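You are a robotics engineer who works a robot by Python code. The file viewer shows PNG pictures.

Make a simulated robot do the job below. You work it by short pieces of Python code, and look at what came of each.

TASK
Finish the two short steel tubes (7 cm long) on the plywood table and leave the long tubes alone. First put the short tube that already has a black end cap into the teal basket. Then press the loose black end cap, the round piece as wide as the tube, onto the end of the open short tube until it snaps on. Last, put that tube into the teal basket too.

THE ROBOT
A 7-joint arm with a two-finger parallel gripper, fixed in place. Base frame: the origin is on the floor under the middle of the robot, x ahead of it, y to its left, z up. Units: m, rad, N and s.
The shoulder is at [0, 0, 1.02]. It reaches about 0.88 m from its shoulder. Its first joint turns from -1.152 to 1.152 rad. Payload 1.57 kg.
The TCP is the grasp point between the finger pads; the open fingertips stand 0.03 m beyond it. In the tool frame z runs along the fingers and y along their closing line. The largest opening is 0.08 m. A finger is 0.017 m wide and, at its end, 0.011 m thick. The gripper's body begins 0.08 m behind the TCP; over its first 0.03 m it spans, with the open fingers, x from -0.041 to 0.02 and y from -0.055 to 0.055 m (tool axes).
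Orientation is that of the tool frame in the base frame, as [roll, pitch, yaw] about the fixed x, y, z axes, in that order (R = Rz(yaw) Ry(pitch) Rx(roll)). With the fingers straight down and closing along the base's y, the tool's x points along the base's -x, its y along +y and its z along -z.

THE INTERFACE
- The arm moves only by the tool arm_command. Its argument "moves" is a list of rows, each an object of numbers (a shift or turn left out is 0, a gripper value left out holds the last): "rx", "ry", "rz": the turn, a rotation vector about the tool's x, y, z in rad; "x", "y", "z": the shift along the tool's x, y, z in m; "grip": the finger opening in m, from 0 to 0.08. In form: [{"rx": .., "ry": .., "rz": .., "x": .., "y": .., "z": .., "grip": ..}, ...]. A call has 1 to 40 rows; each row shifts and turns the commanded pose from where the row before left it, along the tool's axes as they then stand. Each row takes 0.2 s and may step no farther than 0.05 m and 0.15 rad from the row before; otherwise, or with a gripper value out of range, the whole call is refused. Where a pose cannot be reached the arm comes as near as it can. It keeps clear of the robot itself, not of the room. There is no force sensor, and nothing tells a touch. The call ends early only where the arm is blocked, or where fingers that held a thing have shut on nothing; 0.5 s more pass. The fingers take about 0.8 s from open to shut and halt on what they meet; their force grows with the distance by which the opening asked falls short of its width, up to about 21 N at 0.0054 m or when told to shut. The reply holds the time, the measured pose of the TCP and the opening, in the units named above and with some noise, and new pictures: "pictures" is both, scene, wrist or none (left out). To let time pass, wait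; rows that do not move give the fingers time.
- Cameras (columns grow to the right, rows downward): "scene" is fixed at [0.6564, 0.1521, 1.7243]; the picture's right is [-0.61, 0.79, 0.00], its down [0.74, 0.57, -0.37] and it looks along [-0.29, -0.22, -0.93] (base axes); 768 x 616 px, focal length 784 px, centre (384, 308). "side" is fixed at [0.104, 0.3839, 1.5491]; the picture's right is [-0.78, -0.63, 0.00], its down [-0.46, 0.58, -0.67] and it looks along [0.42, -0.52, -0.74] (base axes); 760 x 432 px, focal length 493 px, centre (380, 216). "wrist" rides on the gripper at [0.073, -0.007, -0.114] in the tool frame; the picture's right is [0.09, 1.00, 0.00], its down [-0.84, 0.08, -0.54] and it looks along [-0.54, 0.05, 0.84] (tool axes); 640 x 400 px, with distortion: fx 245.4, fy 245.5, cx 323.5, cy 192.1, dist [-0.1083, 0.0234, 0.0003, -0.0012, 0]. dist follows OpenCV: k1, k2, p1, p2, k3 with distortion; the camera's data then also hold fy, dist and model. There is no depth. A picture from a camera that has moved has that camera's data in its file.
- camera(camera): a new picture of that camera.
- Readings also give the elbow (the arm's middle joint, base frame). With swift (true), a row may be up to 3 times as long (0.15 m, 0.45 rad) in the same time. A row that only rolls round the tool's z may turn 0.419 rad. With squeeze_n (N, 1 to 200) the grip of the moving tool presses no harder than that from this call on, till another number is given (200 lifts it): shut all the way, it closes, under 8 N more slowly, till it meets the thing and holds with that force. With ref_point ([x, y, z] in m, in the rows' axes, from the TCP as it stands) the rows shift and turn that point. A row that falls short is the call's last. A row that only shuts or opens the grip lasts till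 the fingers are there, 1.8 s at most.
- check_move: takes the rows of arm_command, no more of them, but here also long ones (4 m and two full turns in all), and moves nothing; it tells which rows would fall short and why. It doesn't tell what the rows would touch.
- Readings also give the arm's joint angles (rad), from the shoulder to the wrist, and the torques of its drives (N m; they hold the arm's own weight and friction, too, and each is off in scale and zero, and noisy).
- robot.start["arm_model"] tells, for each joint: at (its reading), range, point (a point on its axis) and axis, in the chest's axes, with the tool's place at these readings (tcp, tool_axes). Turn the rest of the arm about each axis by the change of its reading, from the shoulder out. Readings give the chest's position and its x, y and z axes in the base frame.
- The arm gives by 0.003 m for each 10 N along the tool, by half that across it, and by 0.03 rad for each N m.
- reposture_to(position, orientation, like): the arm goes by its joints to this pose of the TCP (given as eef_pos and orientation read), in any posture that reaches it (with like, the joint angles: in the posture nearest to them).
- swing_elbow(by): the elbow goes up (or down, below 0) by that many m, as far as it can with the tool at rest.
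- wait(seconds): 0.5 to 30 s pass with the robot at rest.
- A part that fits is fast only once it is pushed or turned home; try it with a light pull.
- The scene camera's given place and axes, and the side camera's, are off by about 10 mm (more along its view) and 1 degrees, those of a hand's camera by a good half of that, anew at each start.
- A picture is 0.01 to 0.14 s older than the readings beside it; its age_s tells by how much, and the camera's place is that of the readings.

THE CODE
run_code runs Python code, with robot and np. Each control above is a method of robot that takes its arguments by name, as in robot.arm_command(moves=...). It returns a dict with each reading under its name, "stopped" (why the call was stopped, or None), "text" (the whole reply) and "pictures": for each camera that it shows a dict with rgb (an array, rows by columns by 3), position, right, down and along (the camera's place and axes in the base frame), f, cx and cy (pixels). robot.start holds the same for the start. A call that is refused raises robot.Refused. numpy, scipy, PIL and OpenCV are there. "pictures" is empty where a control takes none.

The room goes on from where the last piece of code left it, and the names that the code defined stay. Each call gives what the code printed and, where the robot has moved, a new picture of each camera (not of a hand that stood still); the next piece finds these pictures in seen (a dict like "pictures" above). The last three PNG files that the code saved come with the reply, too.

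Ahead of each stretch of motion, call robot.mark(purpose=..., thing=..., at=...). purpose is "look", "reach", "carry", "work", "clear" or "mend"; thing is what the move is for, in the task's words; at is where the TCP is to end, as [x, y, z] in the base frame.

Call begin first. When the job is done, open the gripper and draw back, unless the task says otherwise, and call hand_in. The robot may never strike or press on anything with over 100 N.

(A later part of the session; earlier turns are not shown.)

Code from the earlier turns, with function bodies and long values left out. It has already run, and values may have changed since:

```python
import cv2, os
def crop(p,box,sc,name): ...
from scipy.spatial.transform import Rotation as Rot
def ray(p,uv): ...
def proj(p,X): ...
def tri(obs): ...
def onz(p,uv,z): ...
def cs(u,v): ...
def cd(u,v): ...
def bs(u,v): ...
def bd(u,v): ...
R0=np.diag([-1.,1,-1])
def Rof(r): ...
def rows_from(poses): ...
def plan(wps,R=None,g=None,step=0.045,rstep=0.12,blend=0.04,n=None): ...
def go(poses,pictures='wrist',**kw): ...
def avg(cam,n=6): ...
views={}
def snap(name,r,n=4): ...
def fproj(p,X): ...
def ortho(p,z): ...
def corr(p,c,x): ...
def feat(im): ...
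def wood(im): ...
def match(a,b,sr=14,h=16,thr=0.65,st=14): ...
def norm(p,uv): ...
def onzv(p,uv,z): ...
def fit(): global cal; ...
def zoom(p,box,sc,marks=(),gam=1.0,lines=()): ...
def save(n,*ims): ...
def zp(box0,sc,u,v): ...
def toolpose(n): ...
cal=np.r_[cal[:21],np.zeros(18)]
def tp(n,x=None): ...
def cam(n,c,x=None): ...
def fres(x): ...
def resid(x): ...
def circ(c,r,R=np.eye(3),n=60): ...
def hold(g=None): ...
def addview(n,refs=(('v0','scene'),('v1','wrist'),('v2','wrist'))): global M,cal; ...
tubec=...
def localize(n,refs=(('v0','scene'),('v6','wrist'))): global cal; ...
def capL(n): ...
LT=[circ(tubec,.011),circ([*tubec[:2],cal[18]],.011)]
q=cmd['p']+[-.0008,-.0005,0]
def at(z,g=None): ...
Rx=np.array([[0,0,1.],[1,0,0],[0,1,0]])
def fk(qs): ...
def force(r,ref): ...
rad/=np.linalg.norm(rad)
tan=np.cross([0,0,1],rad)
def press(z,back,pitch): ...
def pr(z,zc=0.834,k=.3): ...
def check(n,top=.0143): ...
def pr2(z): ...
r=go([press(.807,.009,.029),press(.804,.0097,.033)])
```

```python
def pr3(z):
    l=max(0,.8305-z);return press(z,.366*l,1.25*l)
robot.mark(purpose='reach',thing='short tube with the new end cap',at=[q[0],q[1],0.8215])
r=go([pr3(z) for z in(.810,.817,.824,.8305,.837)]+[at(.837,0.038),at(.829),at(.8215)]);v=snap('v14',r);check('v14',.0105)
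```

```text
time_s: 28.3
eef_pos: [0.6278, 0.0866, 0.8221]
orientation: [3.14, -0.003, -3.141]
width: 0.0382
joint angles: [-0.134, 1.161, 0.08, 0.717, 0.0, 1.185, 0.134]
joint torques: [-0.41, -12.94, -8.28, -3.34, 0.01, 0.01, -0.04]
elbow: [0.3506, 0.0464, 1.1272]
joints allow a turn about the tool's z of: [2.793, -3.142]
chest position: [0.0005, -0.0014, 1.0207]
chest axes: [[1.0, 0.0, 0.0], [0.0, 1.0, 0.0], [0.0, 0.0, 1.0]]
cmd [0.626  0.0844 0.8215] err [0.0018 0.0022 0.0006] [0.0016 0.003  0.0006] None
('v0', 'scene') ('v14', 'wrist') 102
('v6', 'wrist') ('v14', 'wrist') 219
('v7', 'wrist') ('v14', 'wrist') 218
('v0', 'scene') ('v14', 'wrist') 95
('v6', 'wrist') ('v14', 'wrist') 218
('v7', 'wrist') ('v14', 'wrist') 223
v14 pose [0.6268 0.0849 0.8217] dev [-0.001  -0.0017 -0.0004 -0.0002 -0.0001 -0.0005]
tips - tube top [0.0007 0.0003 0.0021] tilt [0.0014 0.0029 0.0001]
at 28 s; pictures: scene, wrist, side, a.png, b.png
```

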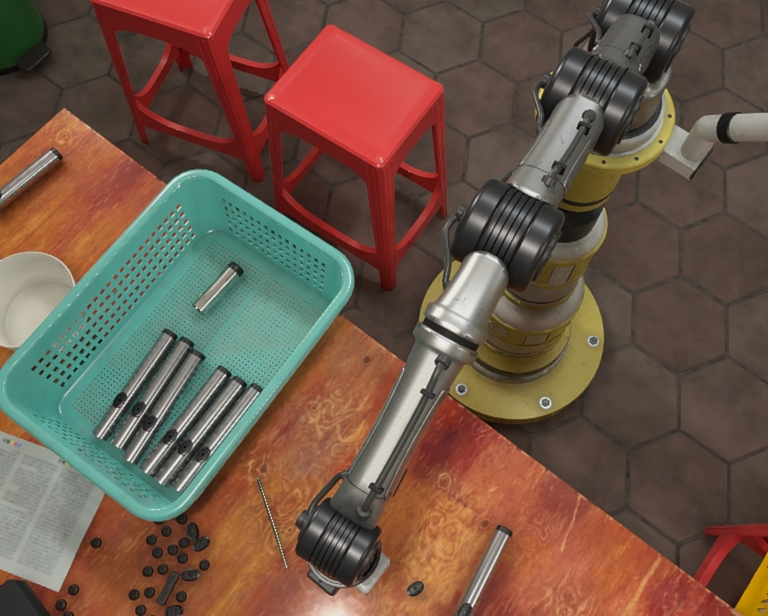

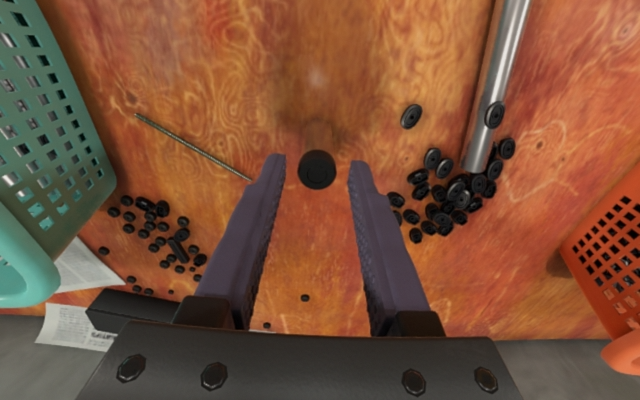

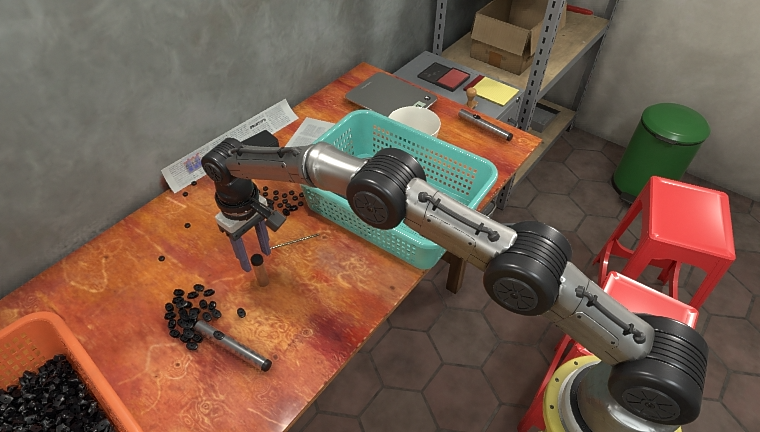

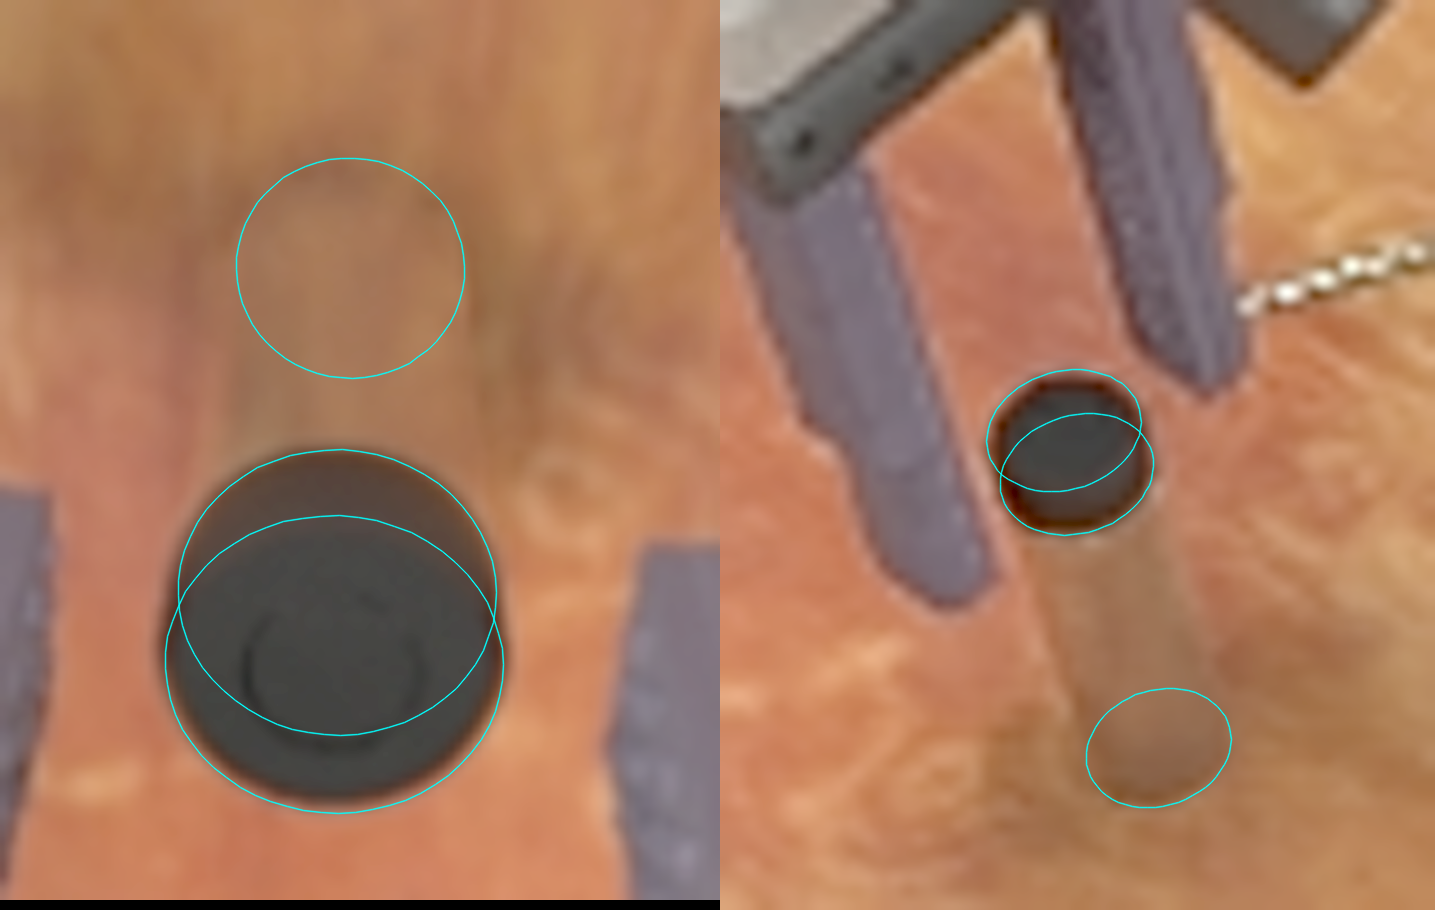

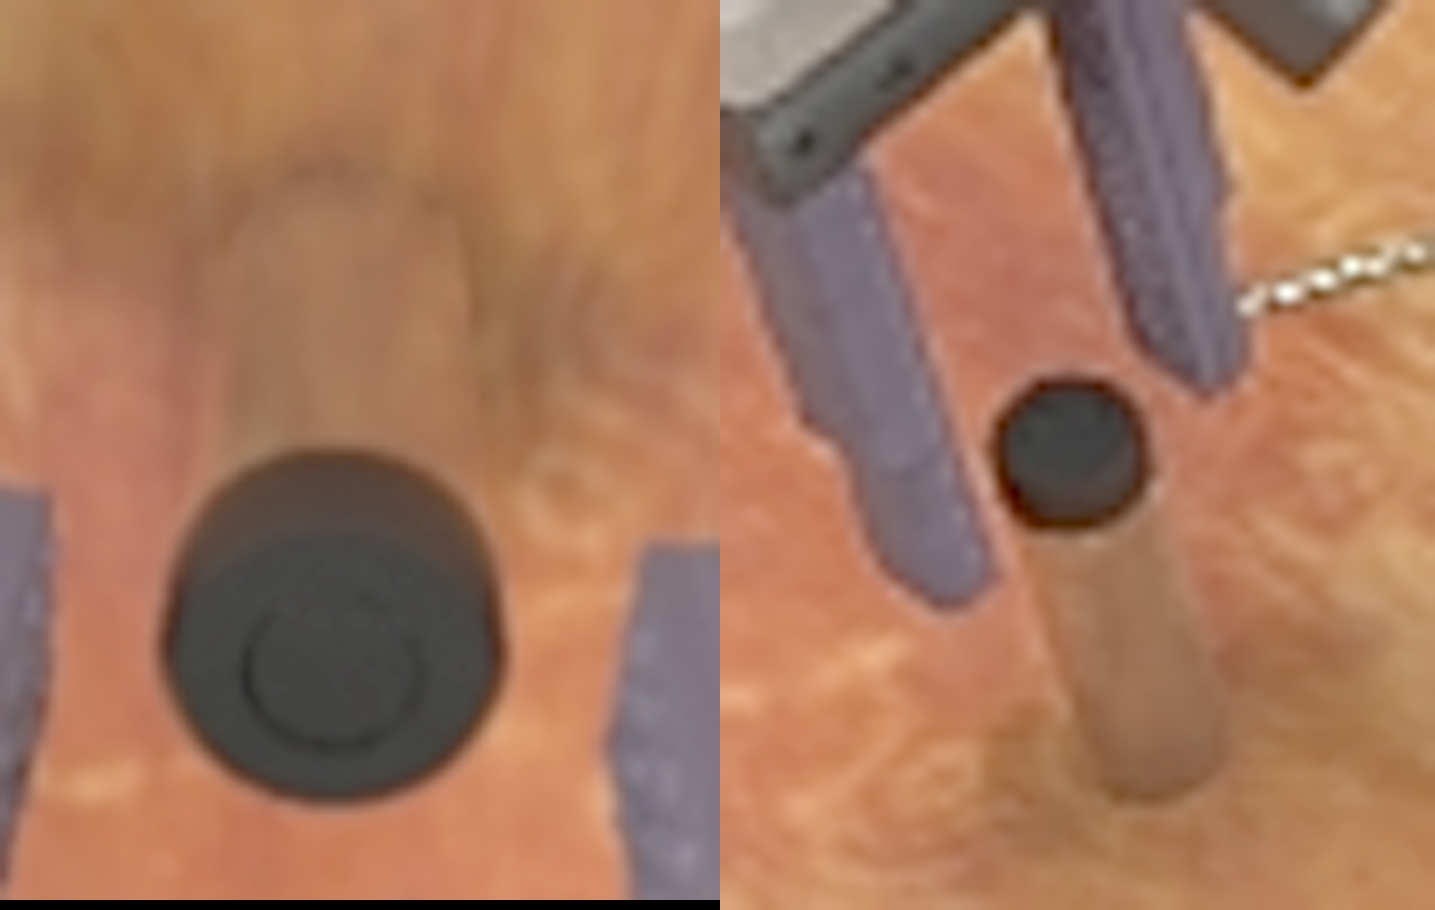

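```python
robot.mark(purpose='work',thing='black end cap on the short tube',at=[q[0],q[1],0.855])
r=go([hold(0.0),at(.826),at(.838),at(.855)]);v=snap('v15',r);check('v15',.0105)
```

```text
time_s: 29.8
eef_pos: [0.6265, 0.0841, 0.8547]
orientation: [3.14, -0.003, -3.141]
width: 0.0224
joint angles: [-0.134, 1.131, 0.056, 0.709, 0.0, 1.25, 0.133]
joint torques: [-0.57, -12.86, -8.53, -3.6, -0.02, 0.1, -0.02]
elbow: [0.3483, 0.048, 1.1404]
joints allow a turn about the tool's z of: [2.793, -3.142]
chest position: [0.0005, -0.0014, 1.0207]
chest axes: [[1.0, 0.0, 0.0], [0.0, 1.0, 0.0], [0.0, 0.0, 1.0]]
cmd [0.626  0.0844 0.855 ] err [ 0.0005 -0.0003 -0.0003] [0.0016 0.003  0.0006] None
('v0', 'scene') ('v15', 'wrist') 122
('v6', 'wrist') ('v15', 'wrist') 253
('v7', 'wrist') ('v15', 'wrist') 240
('v0', 'scene') ('v15', 'wrist') 115
('v6', 'wrist') ('v15', 'wrist') 257
('v7', 'wrist') ('v15', 'wrist') 245
v15 pose [0.6274 0.0841 0.8554] dev [ 0.0009  0.      0.0007 -0.0003 -0.0003 -0.0007]
tips - tube top [ 0.0013 -0.0005  0.0358] tilt [ 0.0013  0.0027 -0.0001]
at 30 s; pictures: scene, wrist, side, a.png, b.png
```

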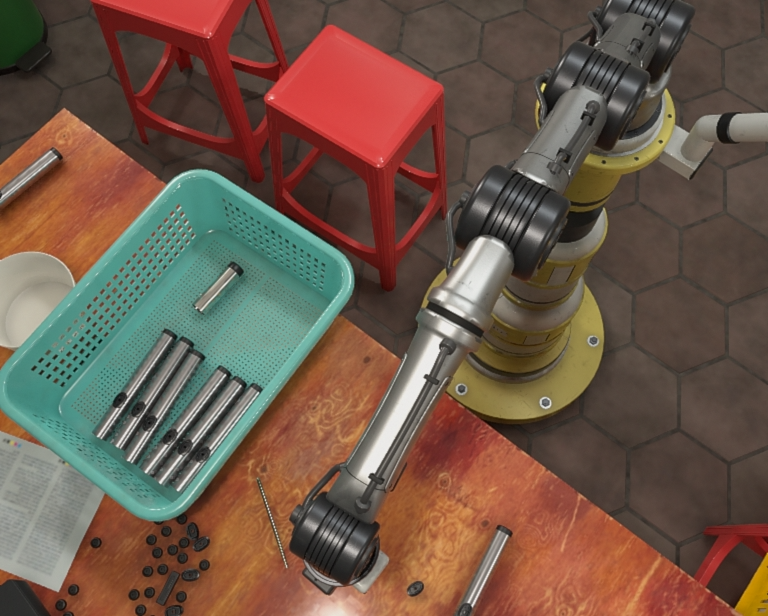

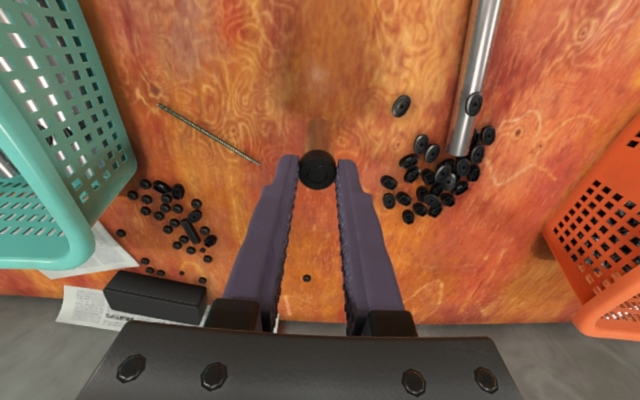

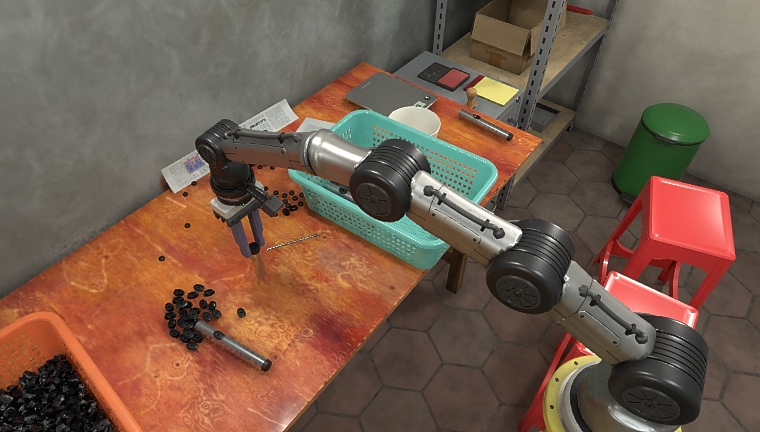

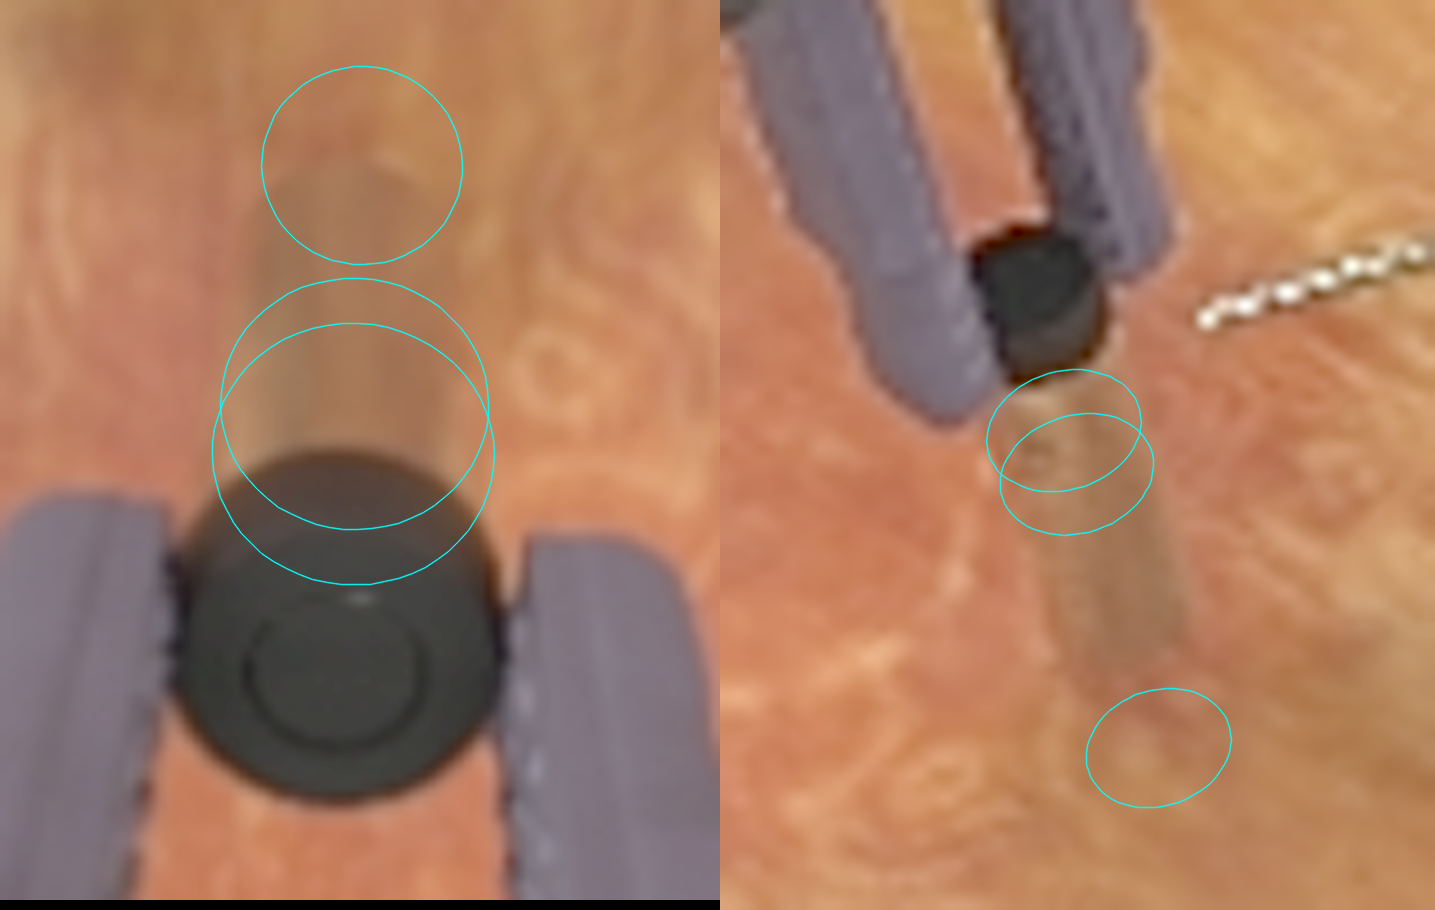

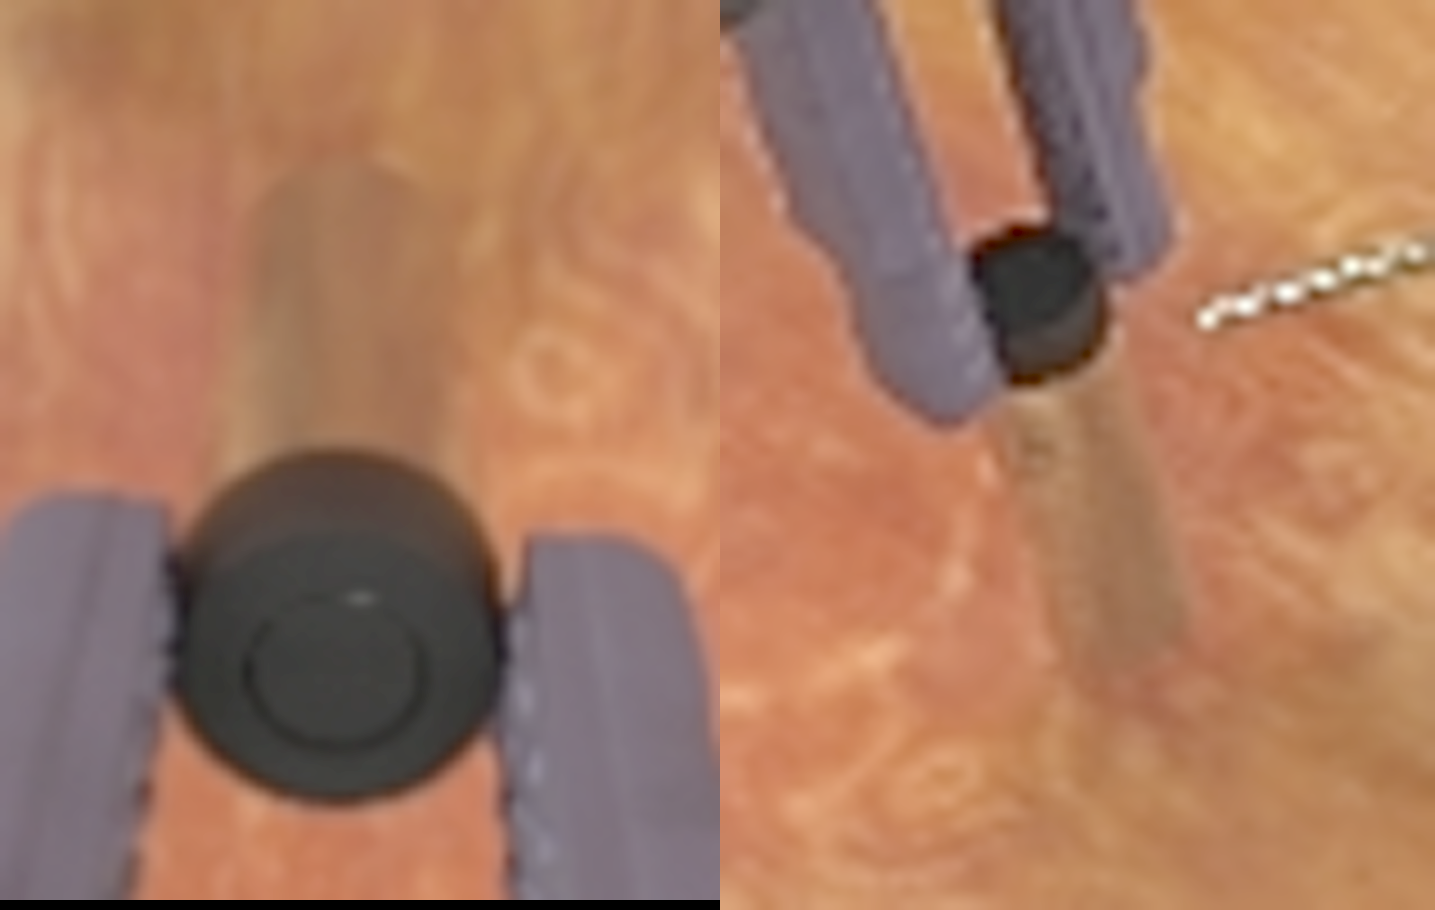

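```python
zs=np.arange(.716,.732,.0005);xx,yy=np.meshgrid(np.arange(.40,.52,.0005),np.arange(-.255,-.17,.0005),indexing='ij')
def orth2(p,z):
    uv=fproj(p,np.stack([xx.ravel(),yy.ravel(),np.full(xx.size,z)],1)).astype(np.float32).reshape(*xx.shape,2)
    g=cv2.remap(p['rgb'],uv[...,0],uv[...,1],cv2.INTER_CUBIC)[...,1].astype(np.float32);return g
out=[]
for z in zs:
    a,b=[orth2(p,z) for p in(cam('v3','wrist'),cam('v0','scene'))]
    a,b=[(g-cv2.GaussianBlur(g,(0,0),5))[:120] for g in(a,b)]
    out.append(np.corrcoef(a.ravel(),b.ravel())[0,1])
print(np.c_[zs,out].T,cal[18])
zf=zs[np.argmax(out)];print(zf)
LL=[circ([x,-.2848,cal[18]+.0112+.003],.011,Rx) for x in(.424,.434,.504)]
save('a.png',zoom(cam('v10','side'),(410,188,462,228),14,gam=.7,lines=LL),zoom(cam('v10','scene'),(185,255,250,320),10,gam=.7,lines=LL))
ps=plan([(0.61,0.06,0.965),(0.47,-0.205,0.965),(0.47,-0.205,0.835)],blend=0.06,step=0.035)
print(robot.check_move(moves=rows_from(ps))['text']);print(np.array([p[0] for p in ps]))
```

```text
[[ 0.716   0.7165  0.717   0.7175  0.718   0.7185  0.719   0.7195  0.72
   0.7205  0.721   0.7215  0.722   0.7225  0.723   0.7235  0.724   0.7245
   0.725   0.7255  0.726   0.7265  0.727   0.7275  0.728   0.7285  0.729
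   0.7295  0.73    0.7305  0.731   0.7315  0.732 ]
 [-0.2091 -0.2147 -0.1886 -0.1053  0.0528  0.2783  0.5253  0.7179  0.784
   0.6913  0.47    0.1959 -0.0501 -0.2191 -0.3047 -0.3286 -0.3172 -0.2831
  -0.2312 -0.1595 -0.0787 -0.0055  0.0428  0.0561  0.0489  0.0424  0.0527
   0.0777  0.1025  0.1074  0.0869  0.0447 -0.0045]] 0.7195146268724282
0.7199999999999995
every row is in reach
[[ 0.6236  0.0808  0.8713]
 [ 0.6189  0.0736  0.9038]
 [ 0.6124  0.063   0.9349]
 [ 0.6003  0.0413  0.957 ]
 [ 0.585   0.0126  0.9647]
 [ 0.5693 -0.0171  0.965 ]
 [ 0.5535 -0.0469  0.965 ]
 [ 0.5378 -0.0766  0.965 ]
 [ 0.5221 -0.1064  0.965 ]
 [ 0.5064 -0.1362  0.965 ]
 [ 0.4907 -0.1659  0.9637]
 [ 0.4768 -0.1921  0.9493]
 [ 0.4705 -0.204   0.9191]
 [ 0.47   -0.205   0.8855]
 [ 0.47   -0.205   0.8518]
 [ 0.47   -0.205   0.835 ]]
at 30 s; pictures: scene, wrist, side, a.png
```

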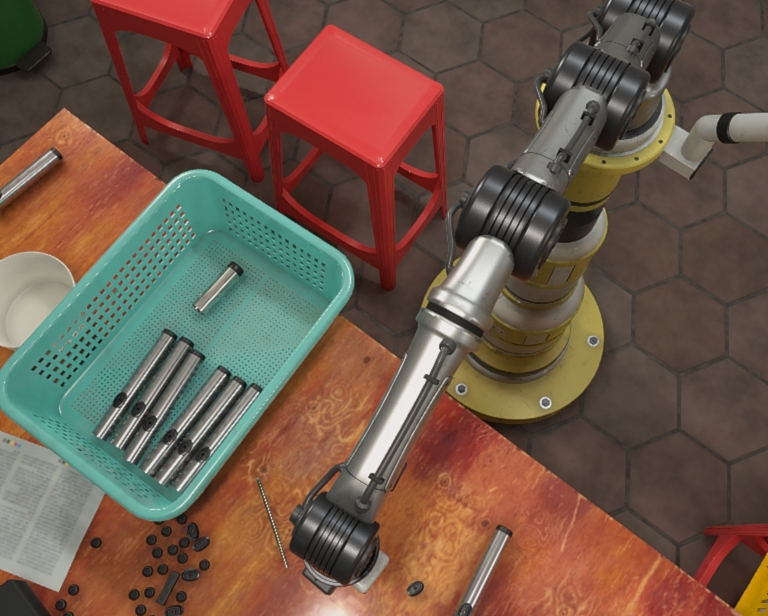

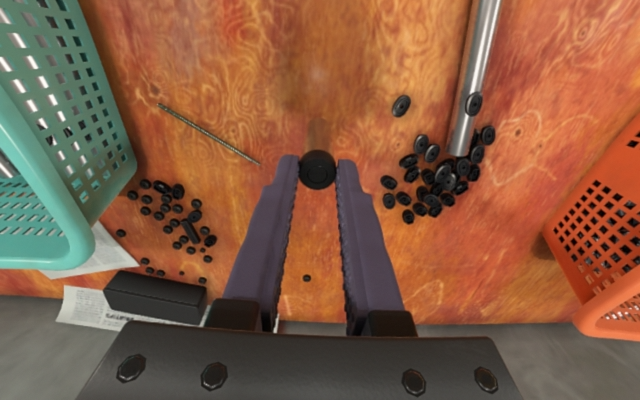

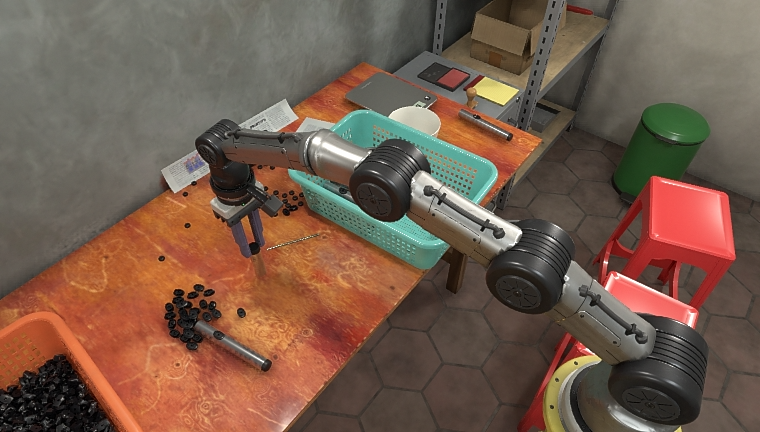

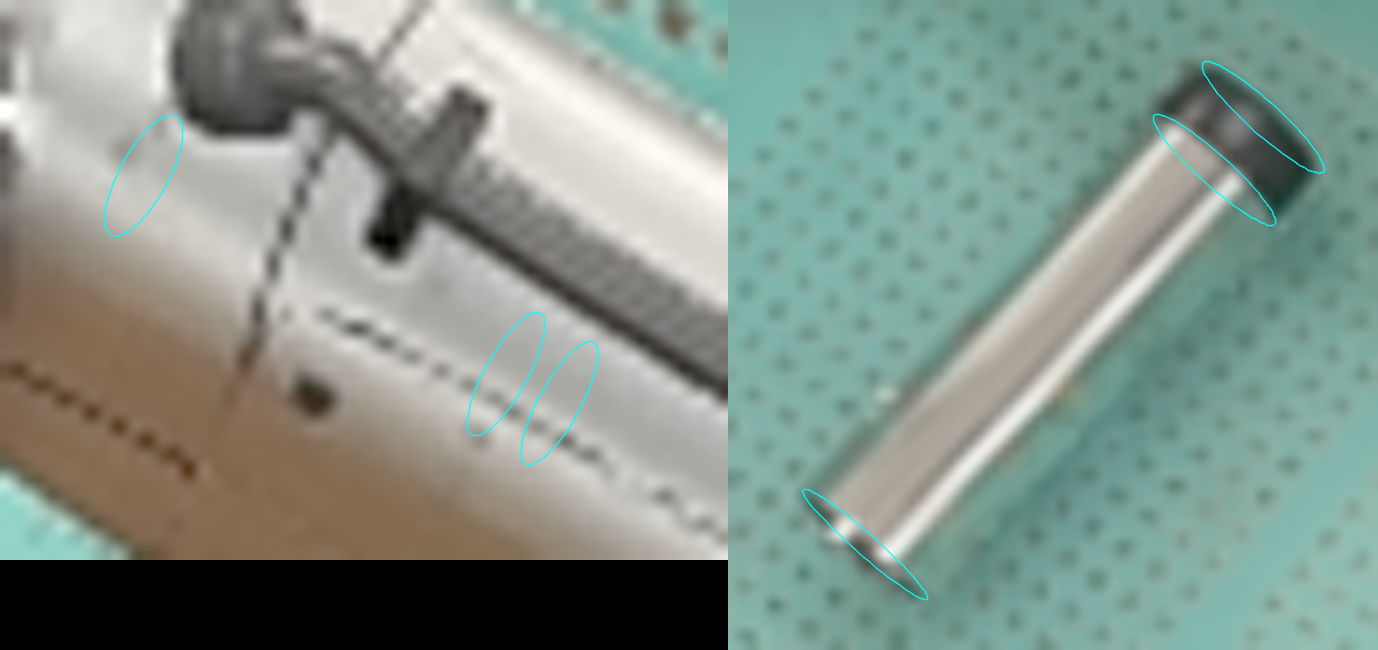

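```python
robot.mark(purpose='carry',thing='short tube with the new end cap',at=[0.47,-0.205,0.822])
q=np.array([0.47,-0.205,0.822])
r=go(ps+[at(.826),at(.822)]);v=snap('v16',r)
save('a.png',zoom(cam('v16','wrist'),(280,100,360,200),9,gam=.7),zoom(cam('v16','scene'),(215,265,300,350),10,gam=.7))
```

```text
time_s: 33.8
eef_pos: [0.4704, -0.2044, 0.8244]
orientation: [3.14, -0.001, -3.141]
width: 0.0223
joint angles: [0.408, 0.674, 0.367, 1.323, -0.002, 0.78, -0.408]
joint torques: [-0.35, -8.25, -6.34, -2.78, 0.06, -0.33, -0.09]
elbow: [0.2647, -0.1162, 1.2343]
joints allow a turn about the tool's z of: [3.316, -2.618]
chest position: [0.0004, -0.0014, 1.0207]
chest axes: [[1.0, 0.0, 0.0001], [0.0, 1.0, 0.0], [-0.0001, 0.0, 1.0]]
cmd [ 0.47  -0.205  0.822] err [0.0004 0.0006 0.0024] [0.0016 0.001  0.0006] None
at 34 s; pictures: scene, wrist, side, a.png
```

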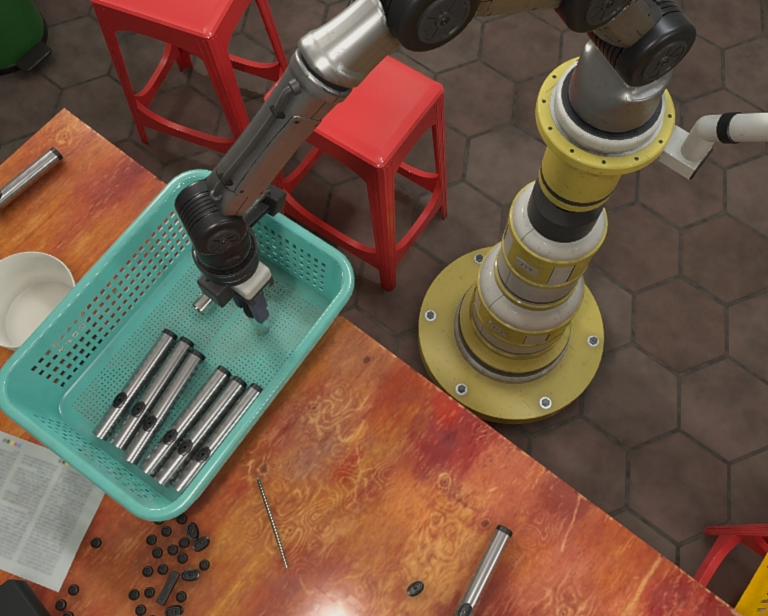

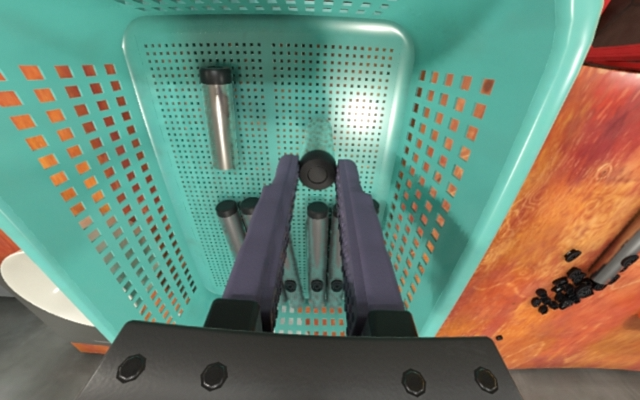

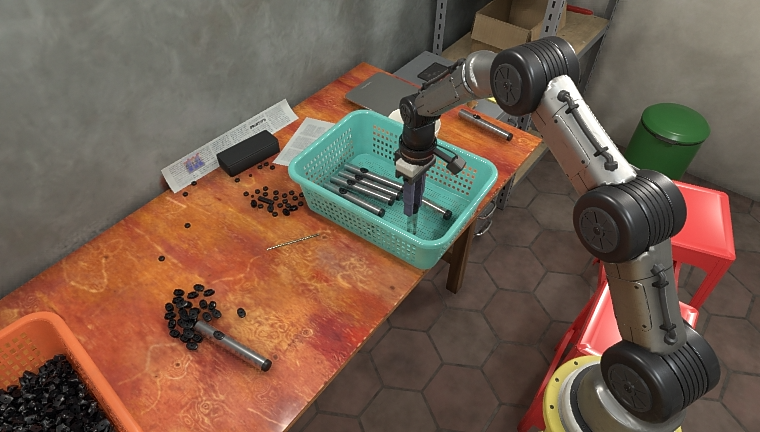

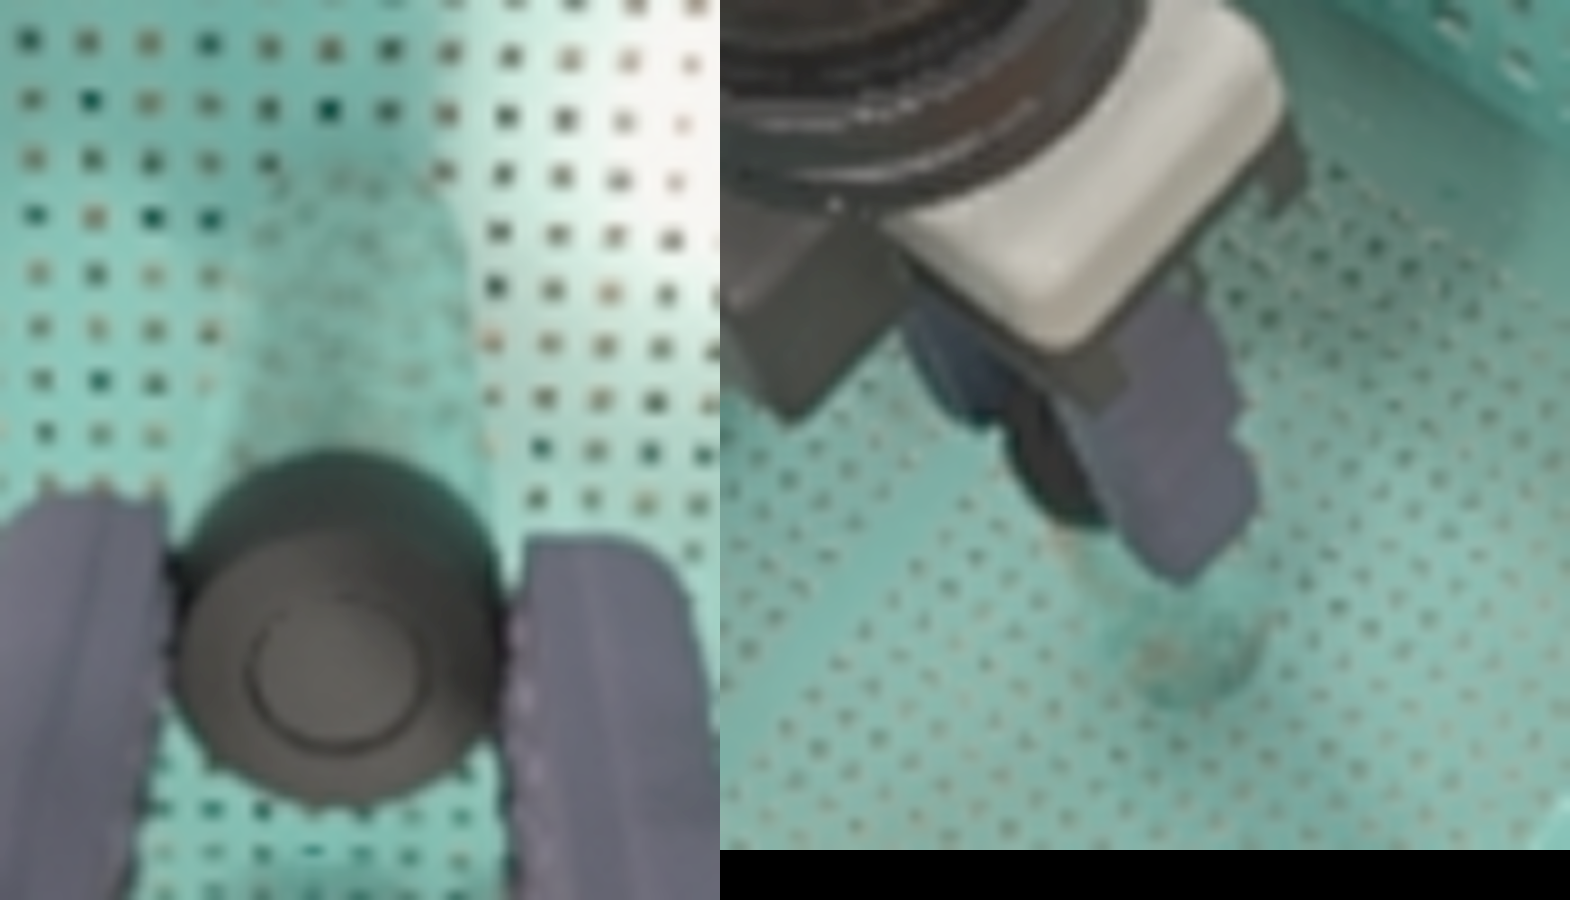

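```python
robot.mark(purpose='clear',thing='short tube with the new end cap',at=[0.45,-0.205,0.98])
r=go([at(.8235),at(.8235,0.05)]+plan([(0.47,-0.205,0.89),(0.45,-0.205,0.98)],g=0.08,step=0.04));v=snap('v17',r)
save('a.png',zoom(cam('v17','wrist'),(220,50,400,200),5,gam=.8),zoom(cam('v17','side'),(385,180,465,250),9,gam=.8))
save('b.png',views['v0']['scene']['rgb'],views['v17']['scene']['rgb'])
```

```text
time_s: 35.9
eef_pos: [0.4509, -0.2031, 0.9819]
orientation: [3.14, -0.001, -3.141]
width: 0.0801
joint angles: [0.424, 0.461, 0.239, 1.34, 0.0, 1.103, -0.424]
joint torques: [-0.89, -8.78, -7.05, -3.78, -0.09, 0.08, -0.03]
elbow: [0.2037, -0.089, 1.3106]
joints allow a turn about the tool's z of: [3.316, -2.443]
chest position: [0.0005, -0.0014, 1.0207]
chest axes: [[1.0, 0.0, 0.0], [0.0, 1.0, 0.0], [0.0, 0.0, 1.0]]
cmd [ 0.45  -0.205  0.98 ] err [0.0009 0.0019 0.0019] [0.0016 0.001  0.0006] None
at 36 s; pictures: scene, wrist, side, a.png, b.png
```

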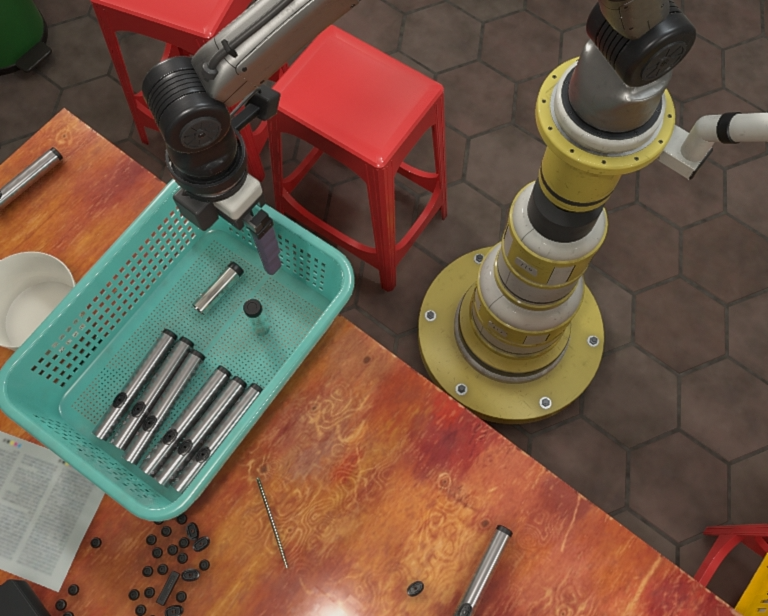

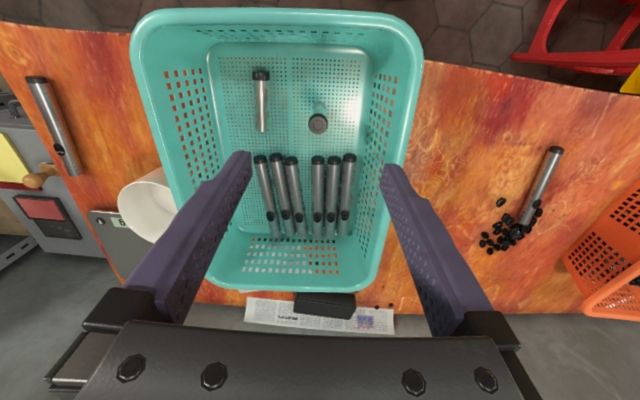

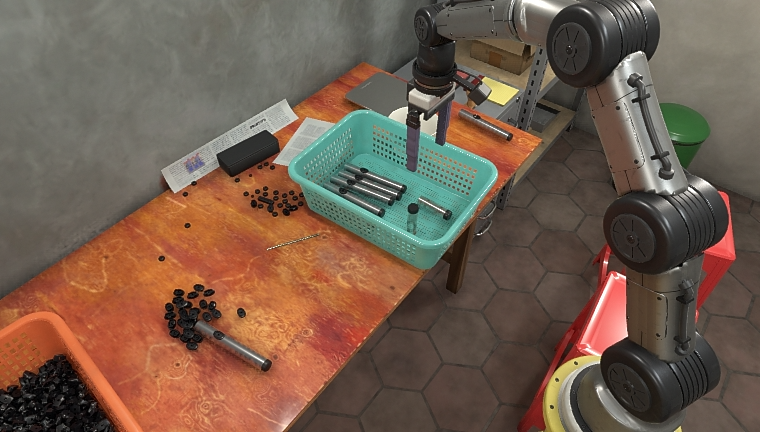

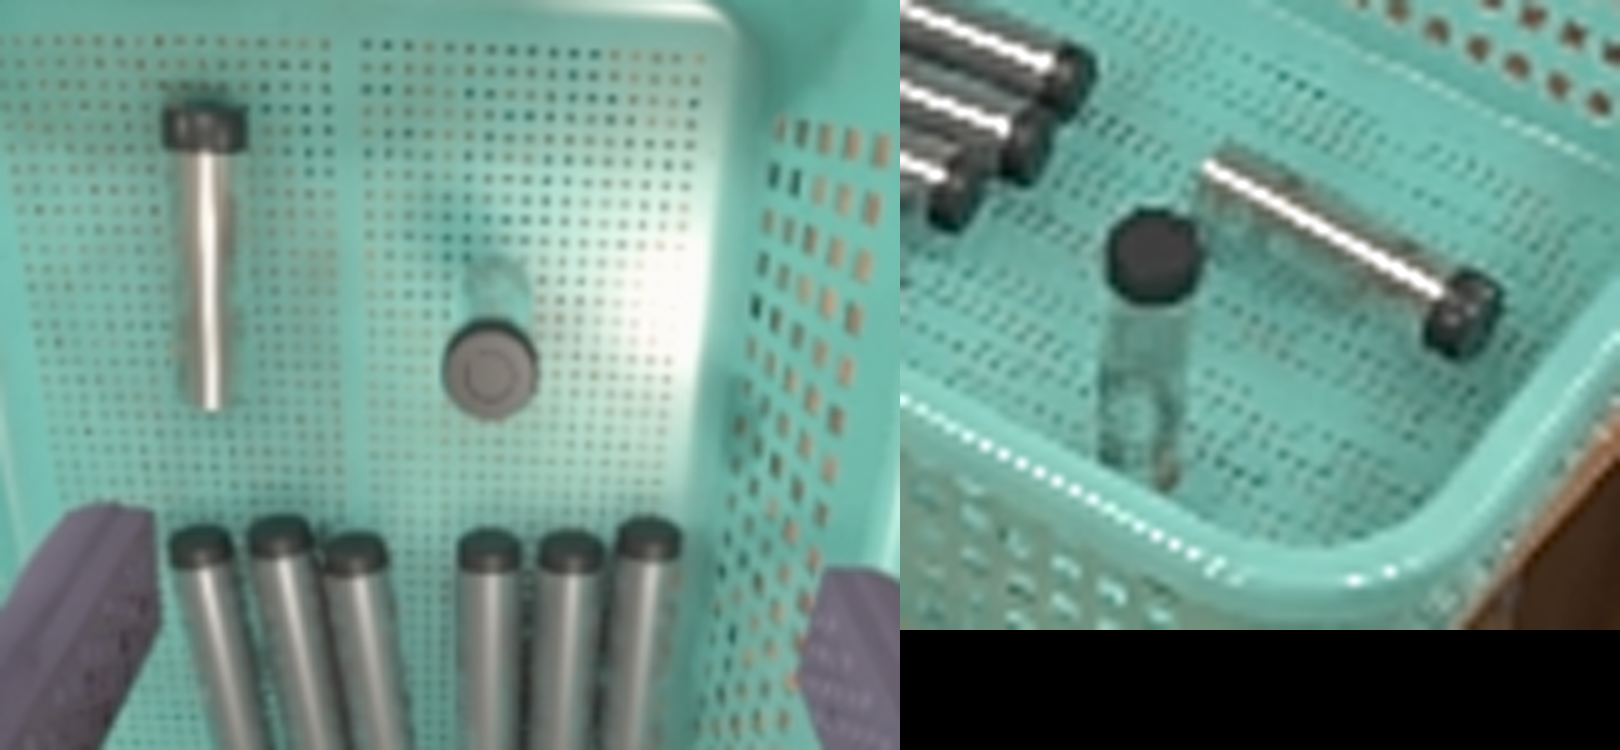

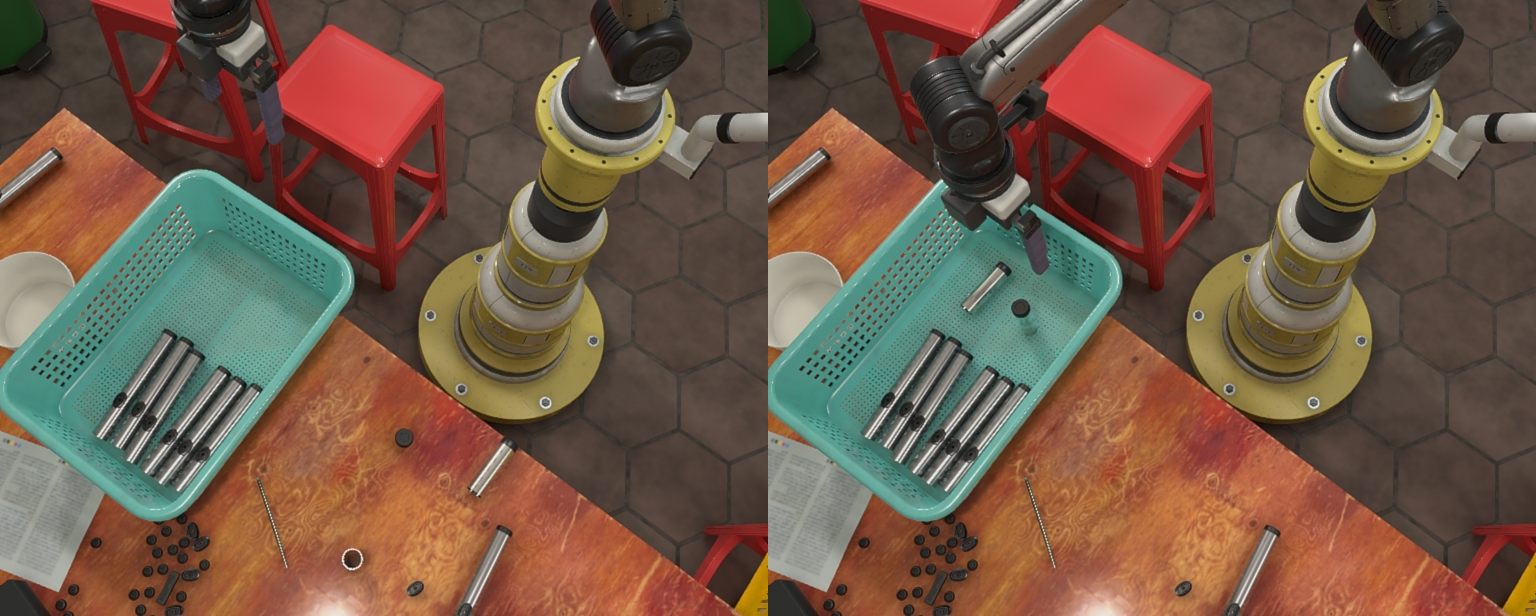

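Request:
hand_in()

```text
Handed in.
```

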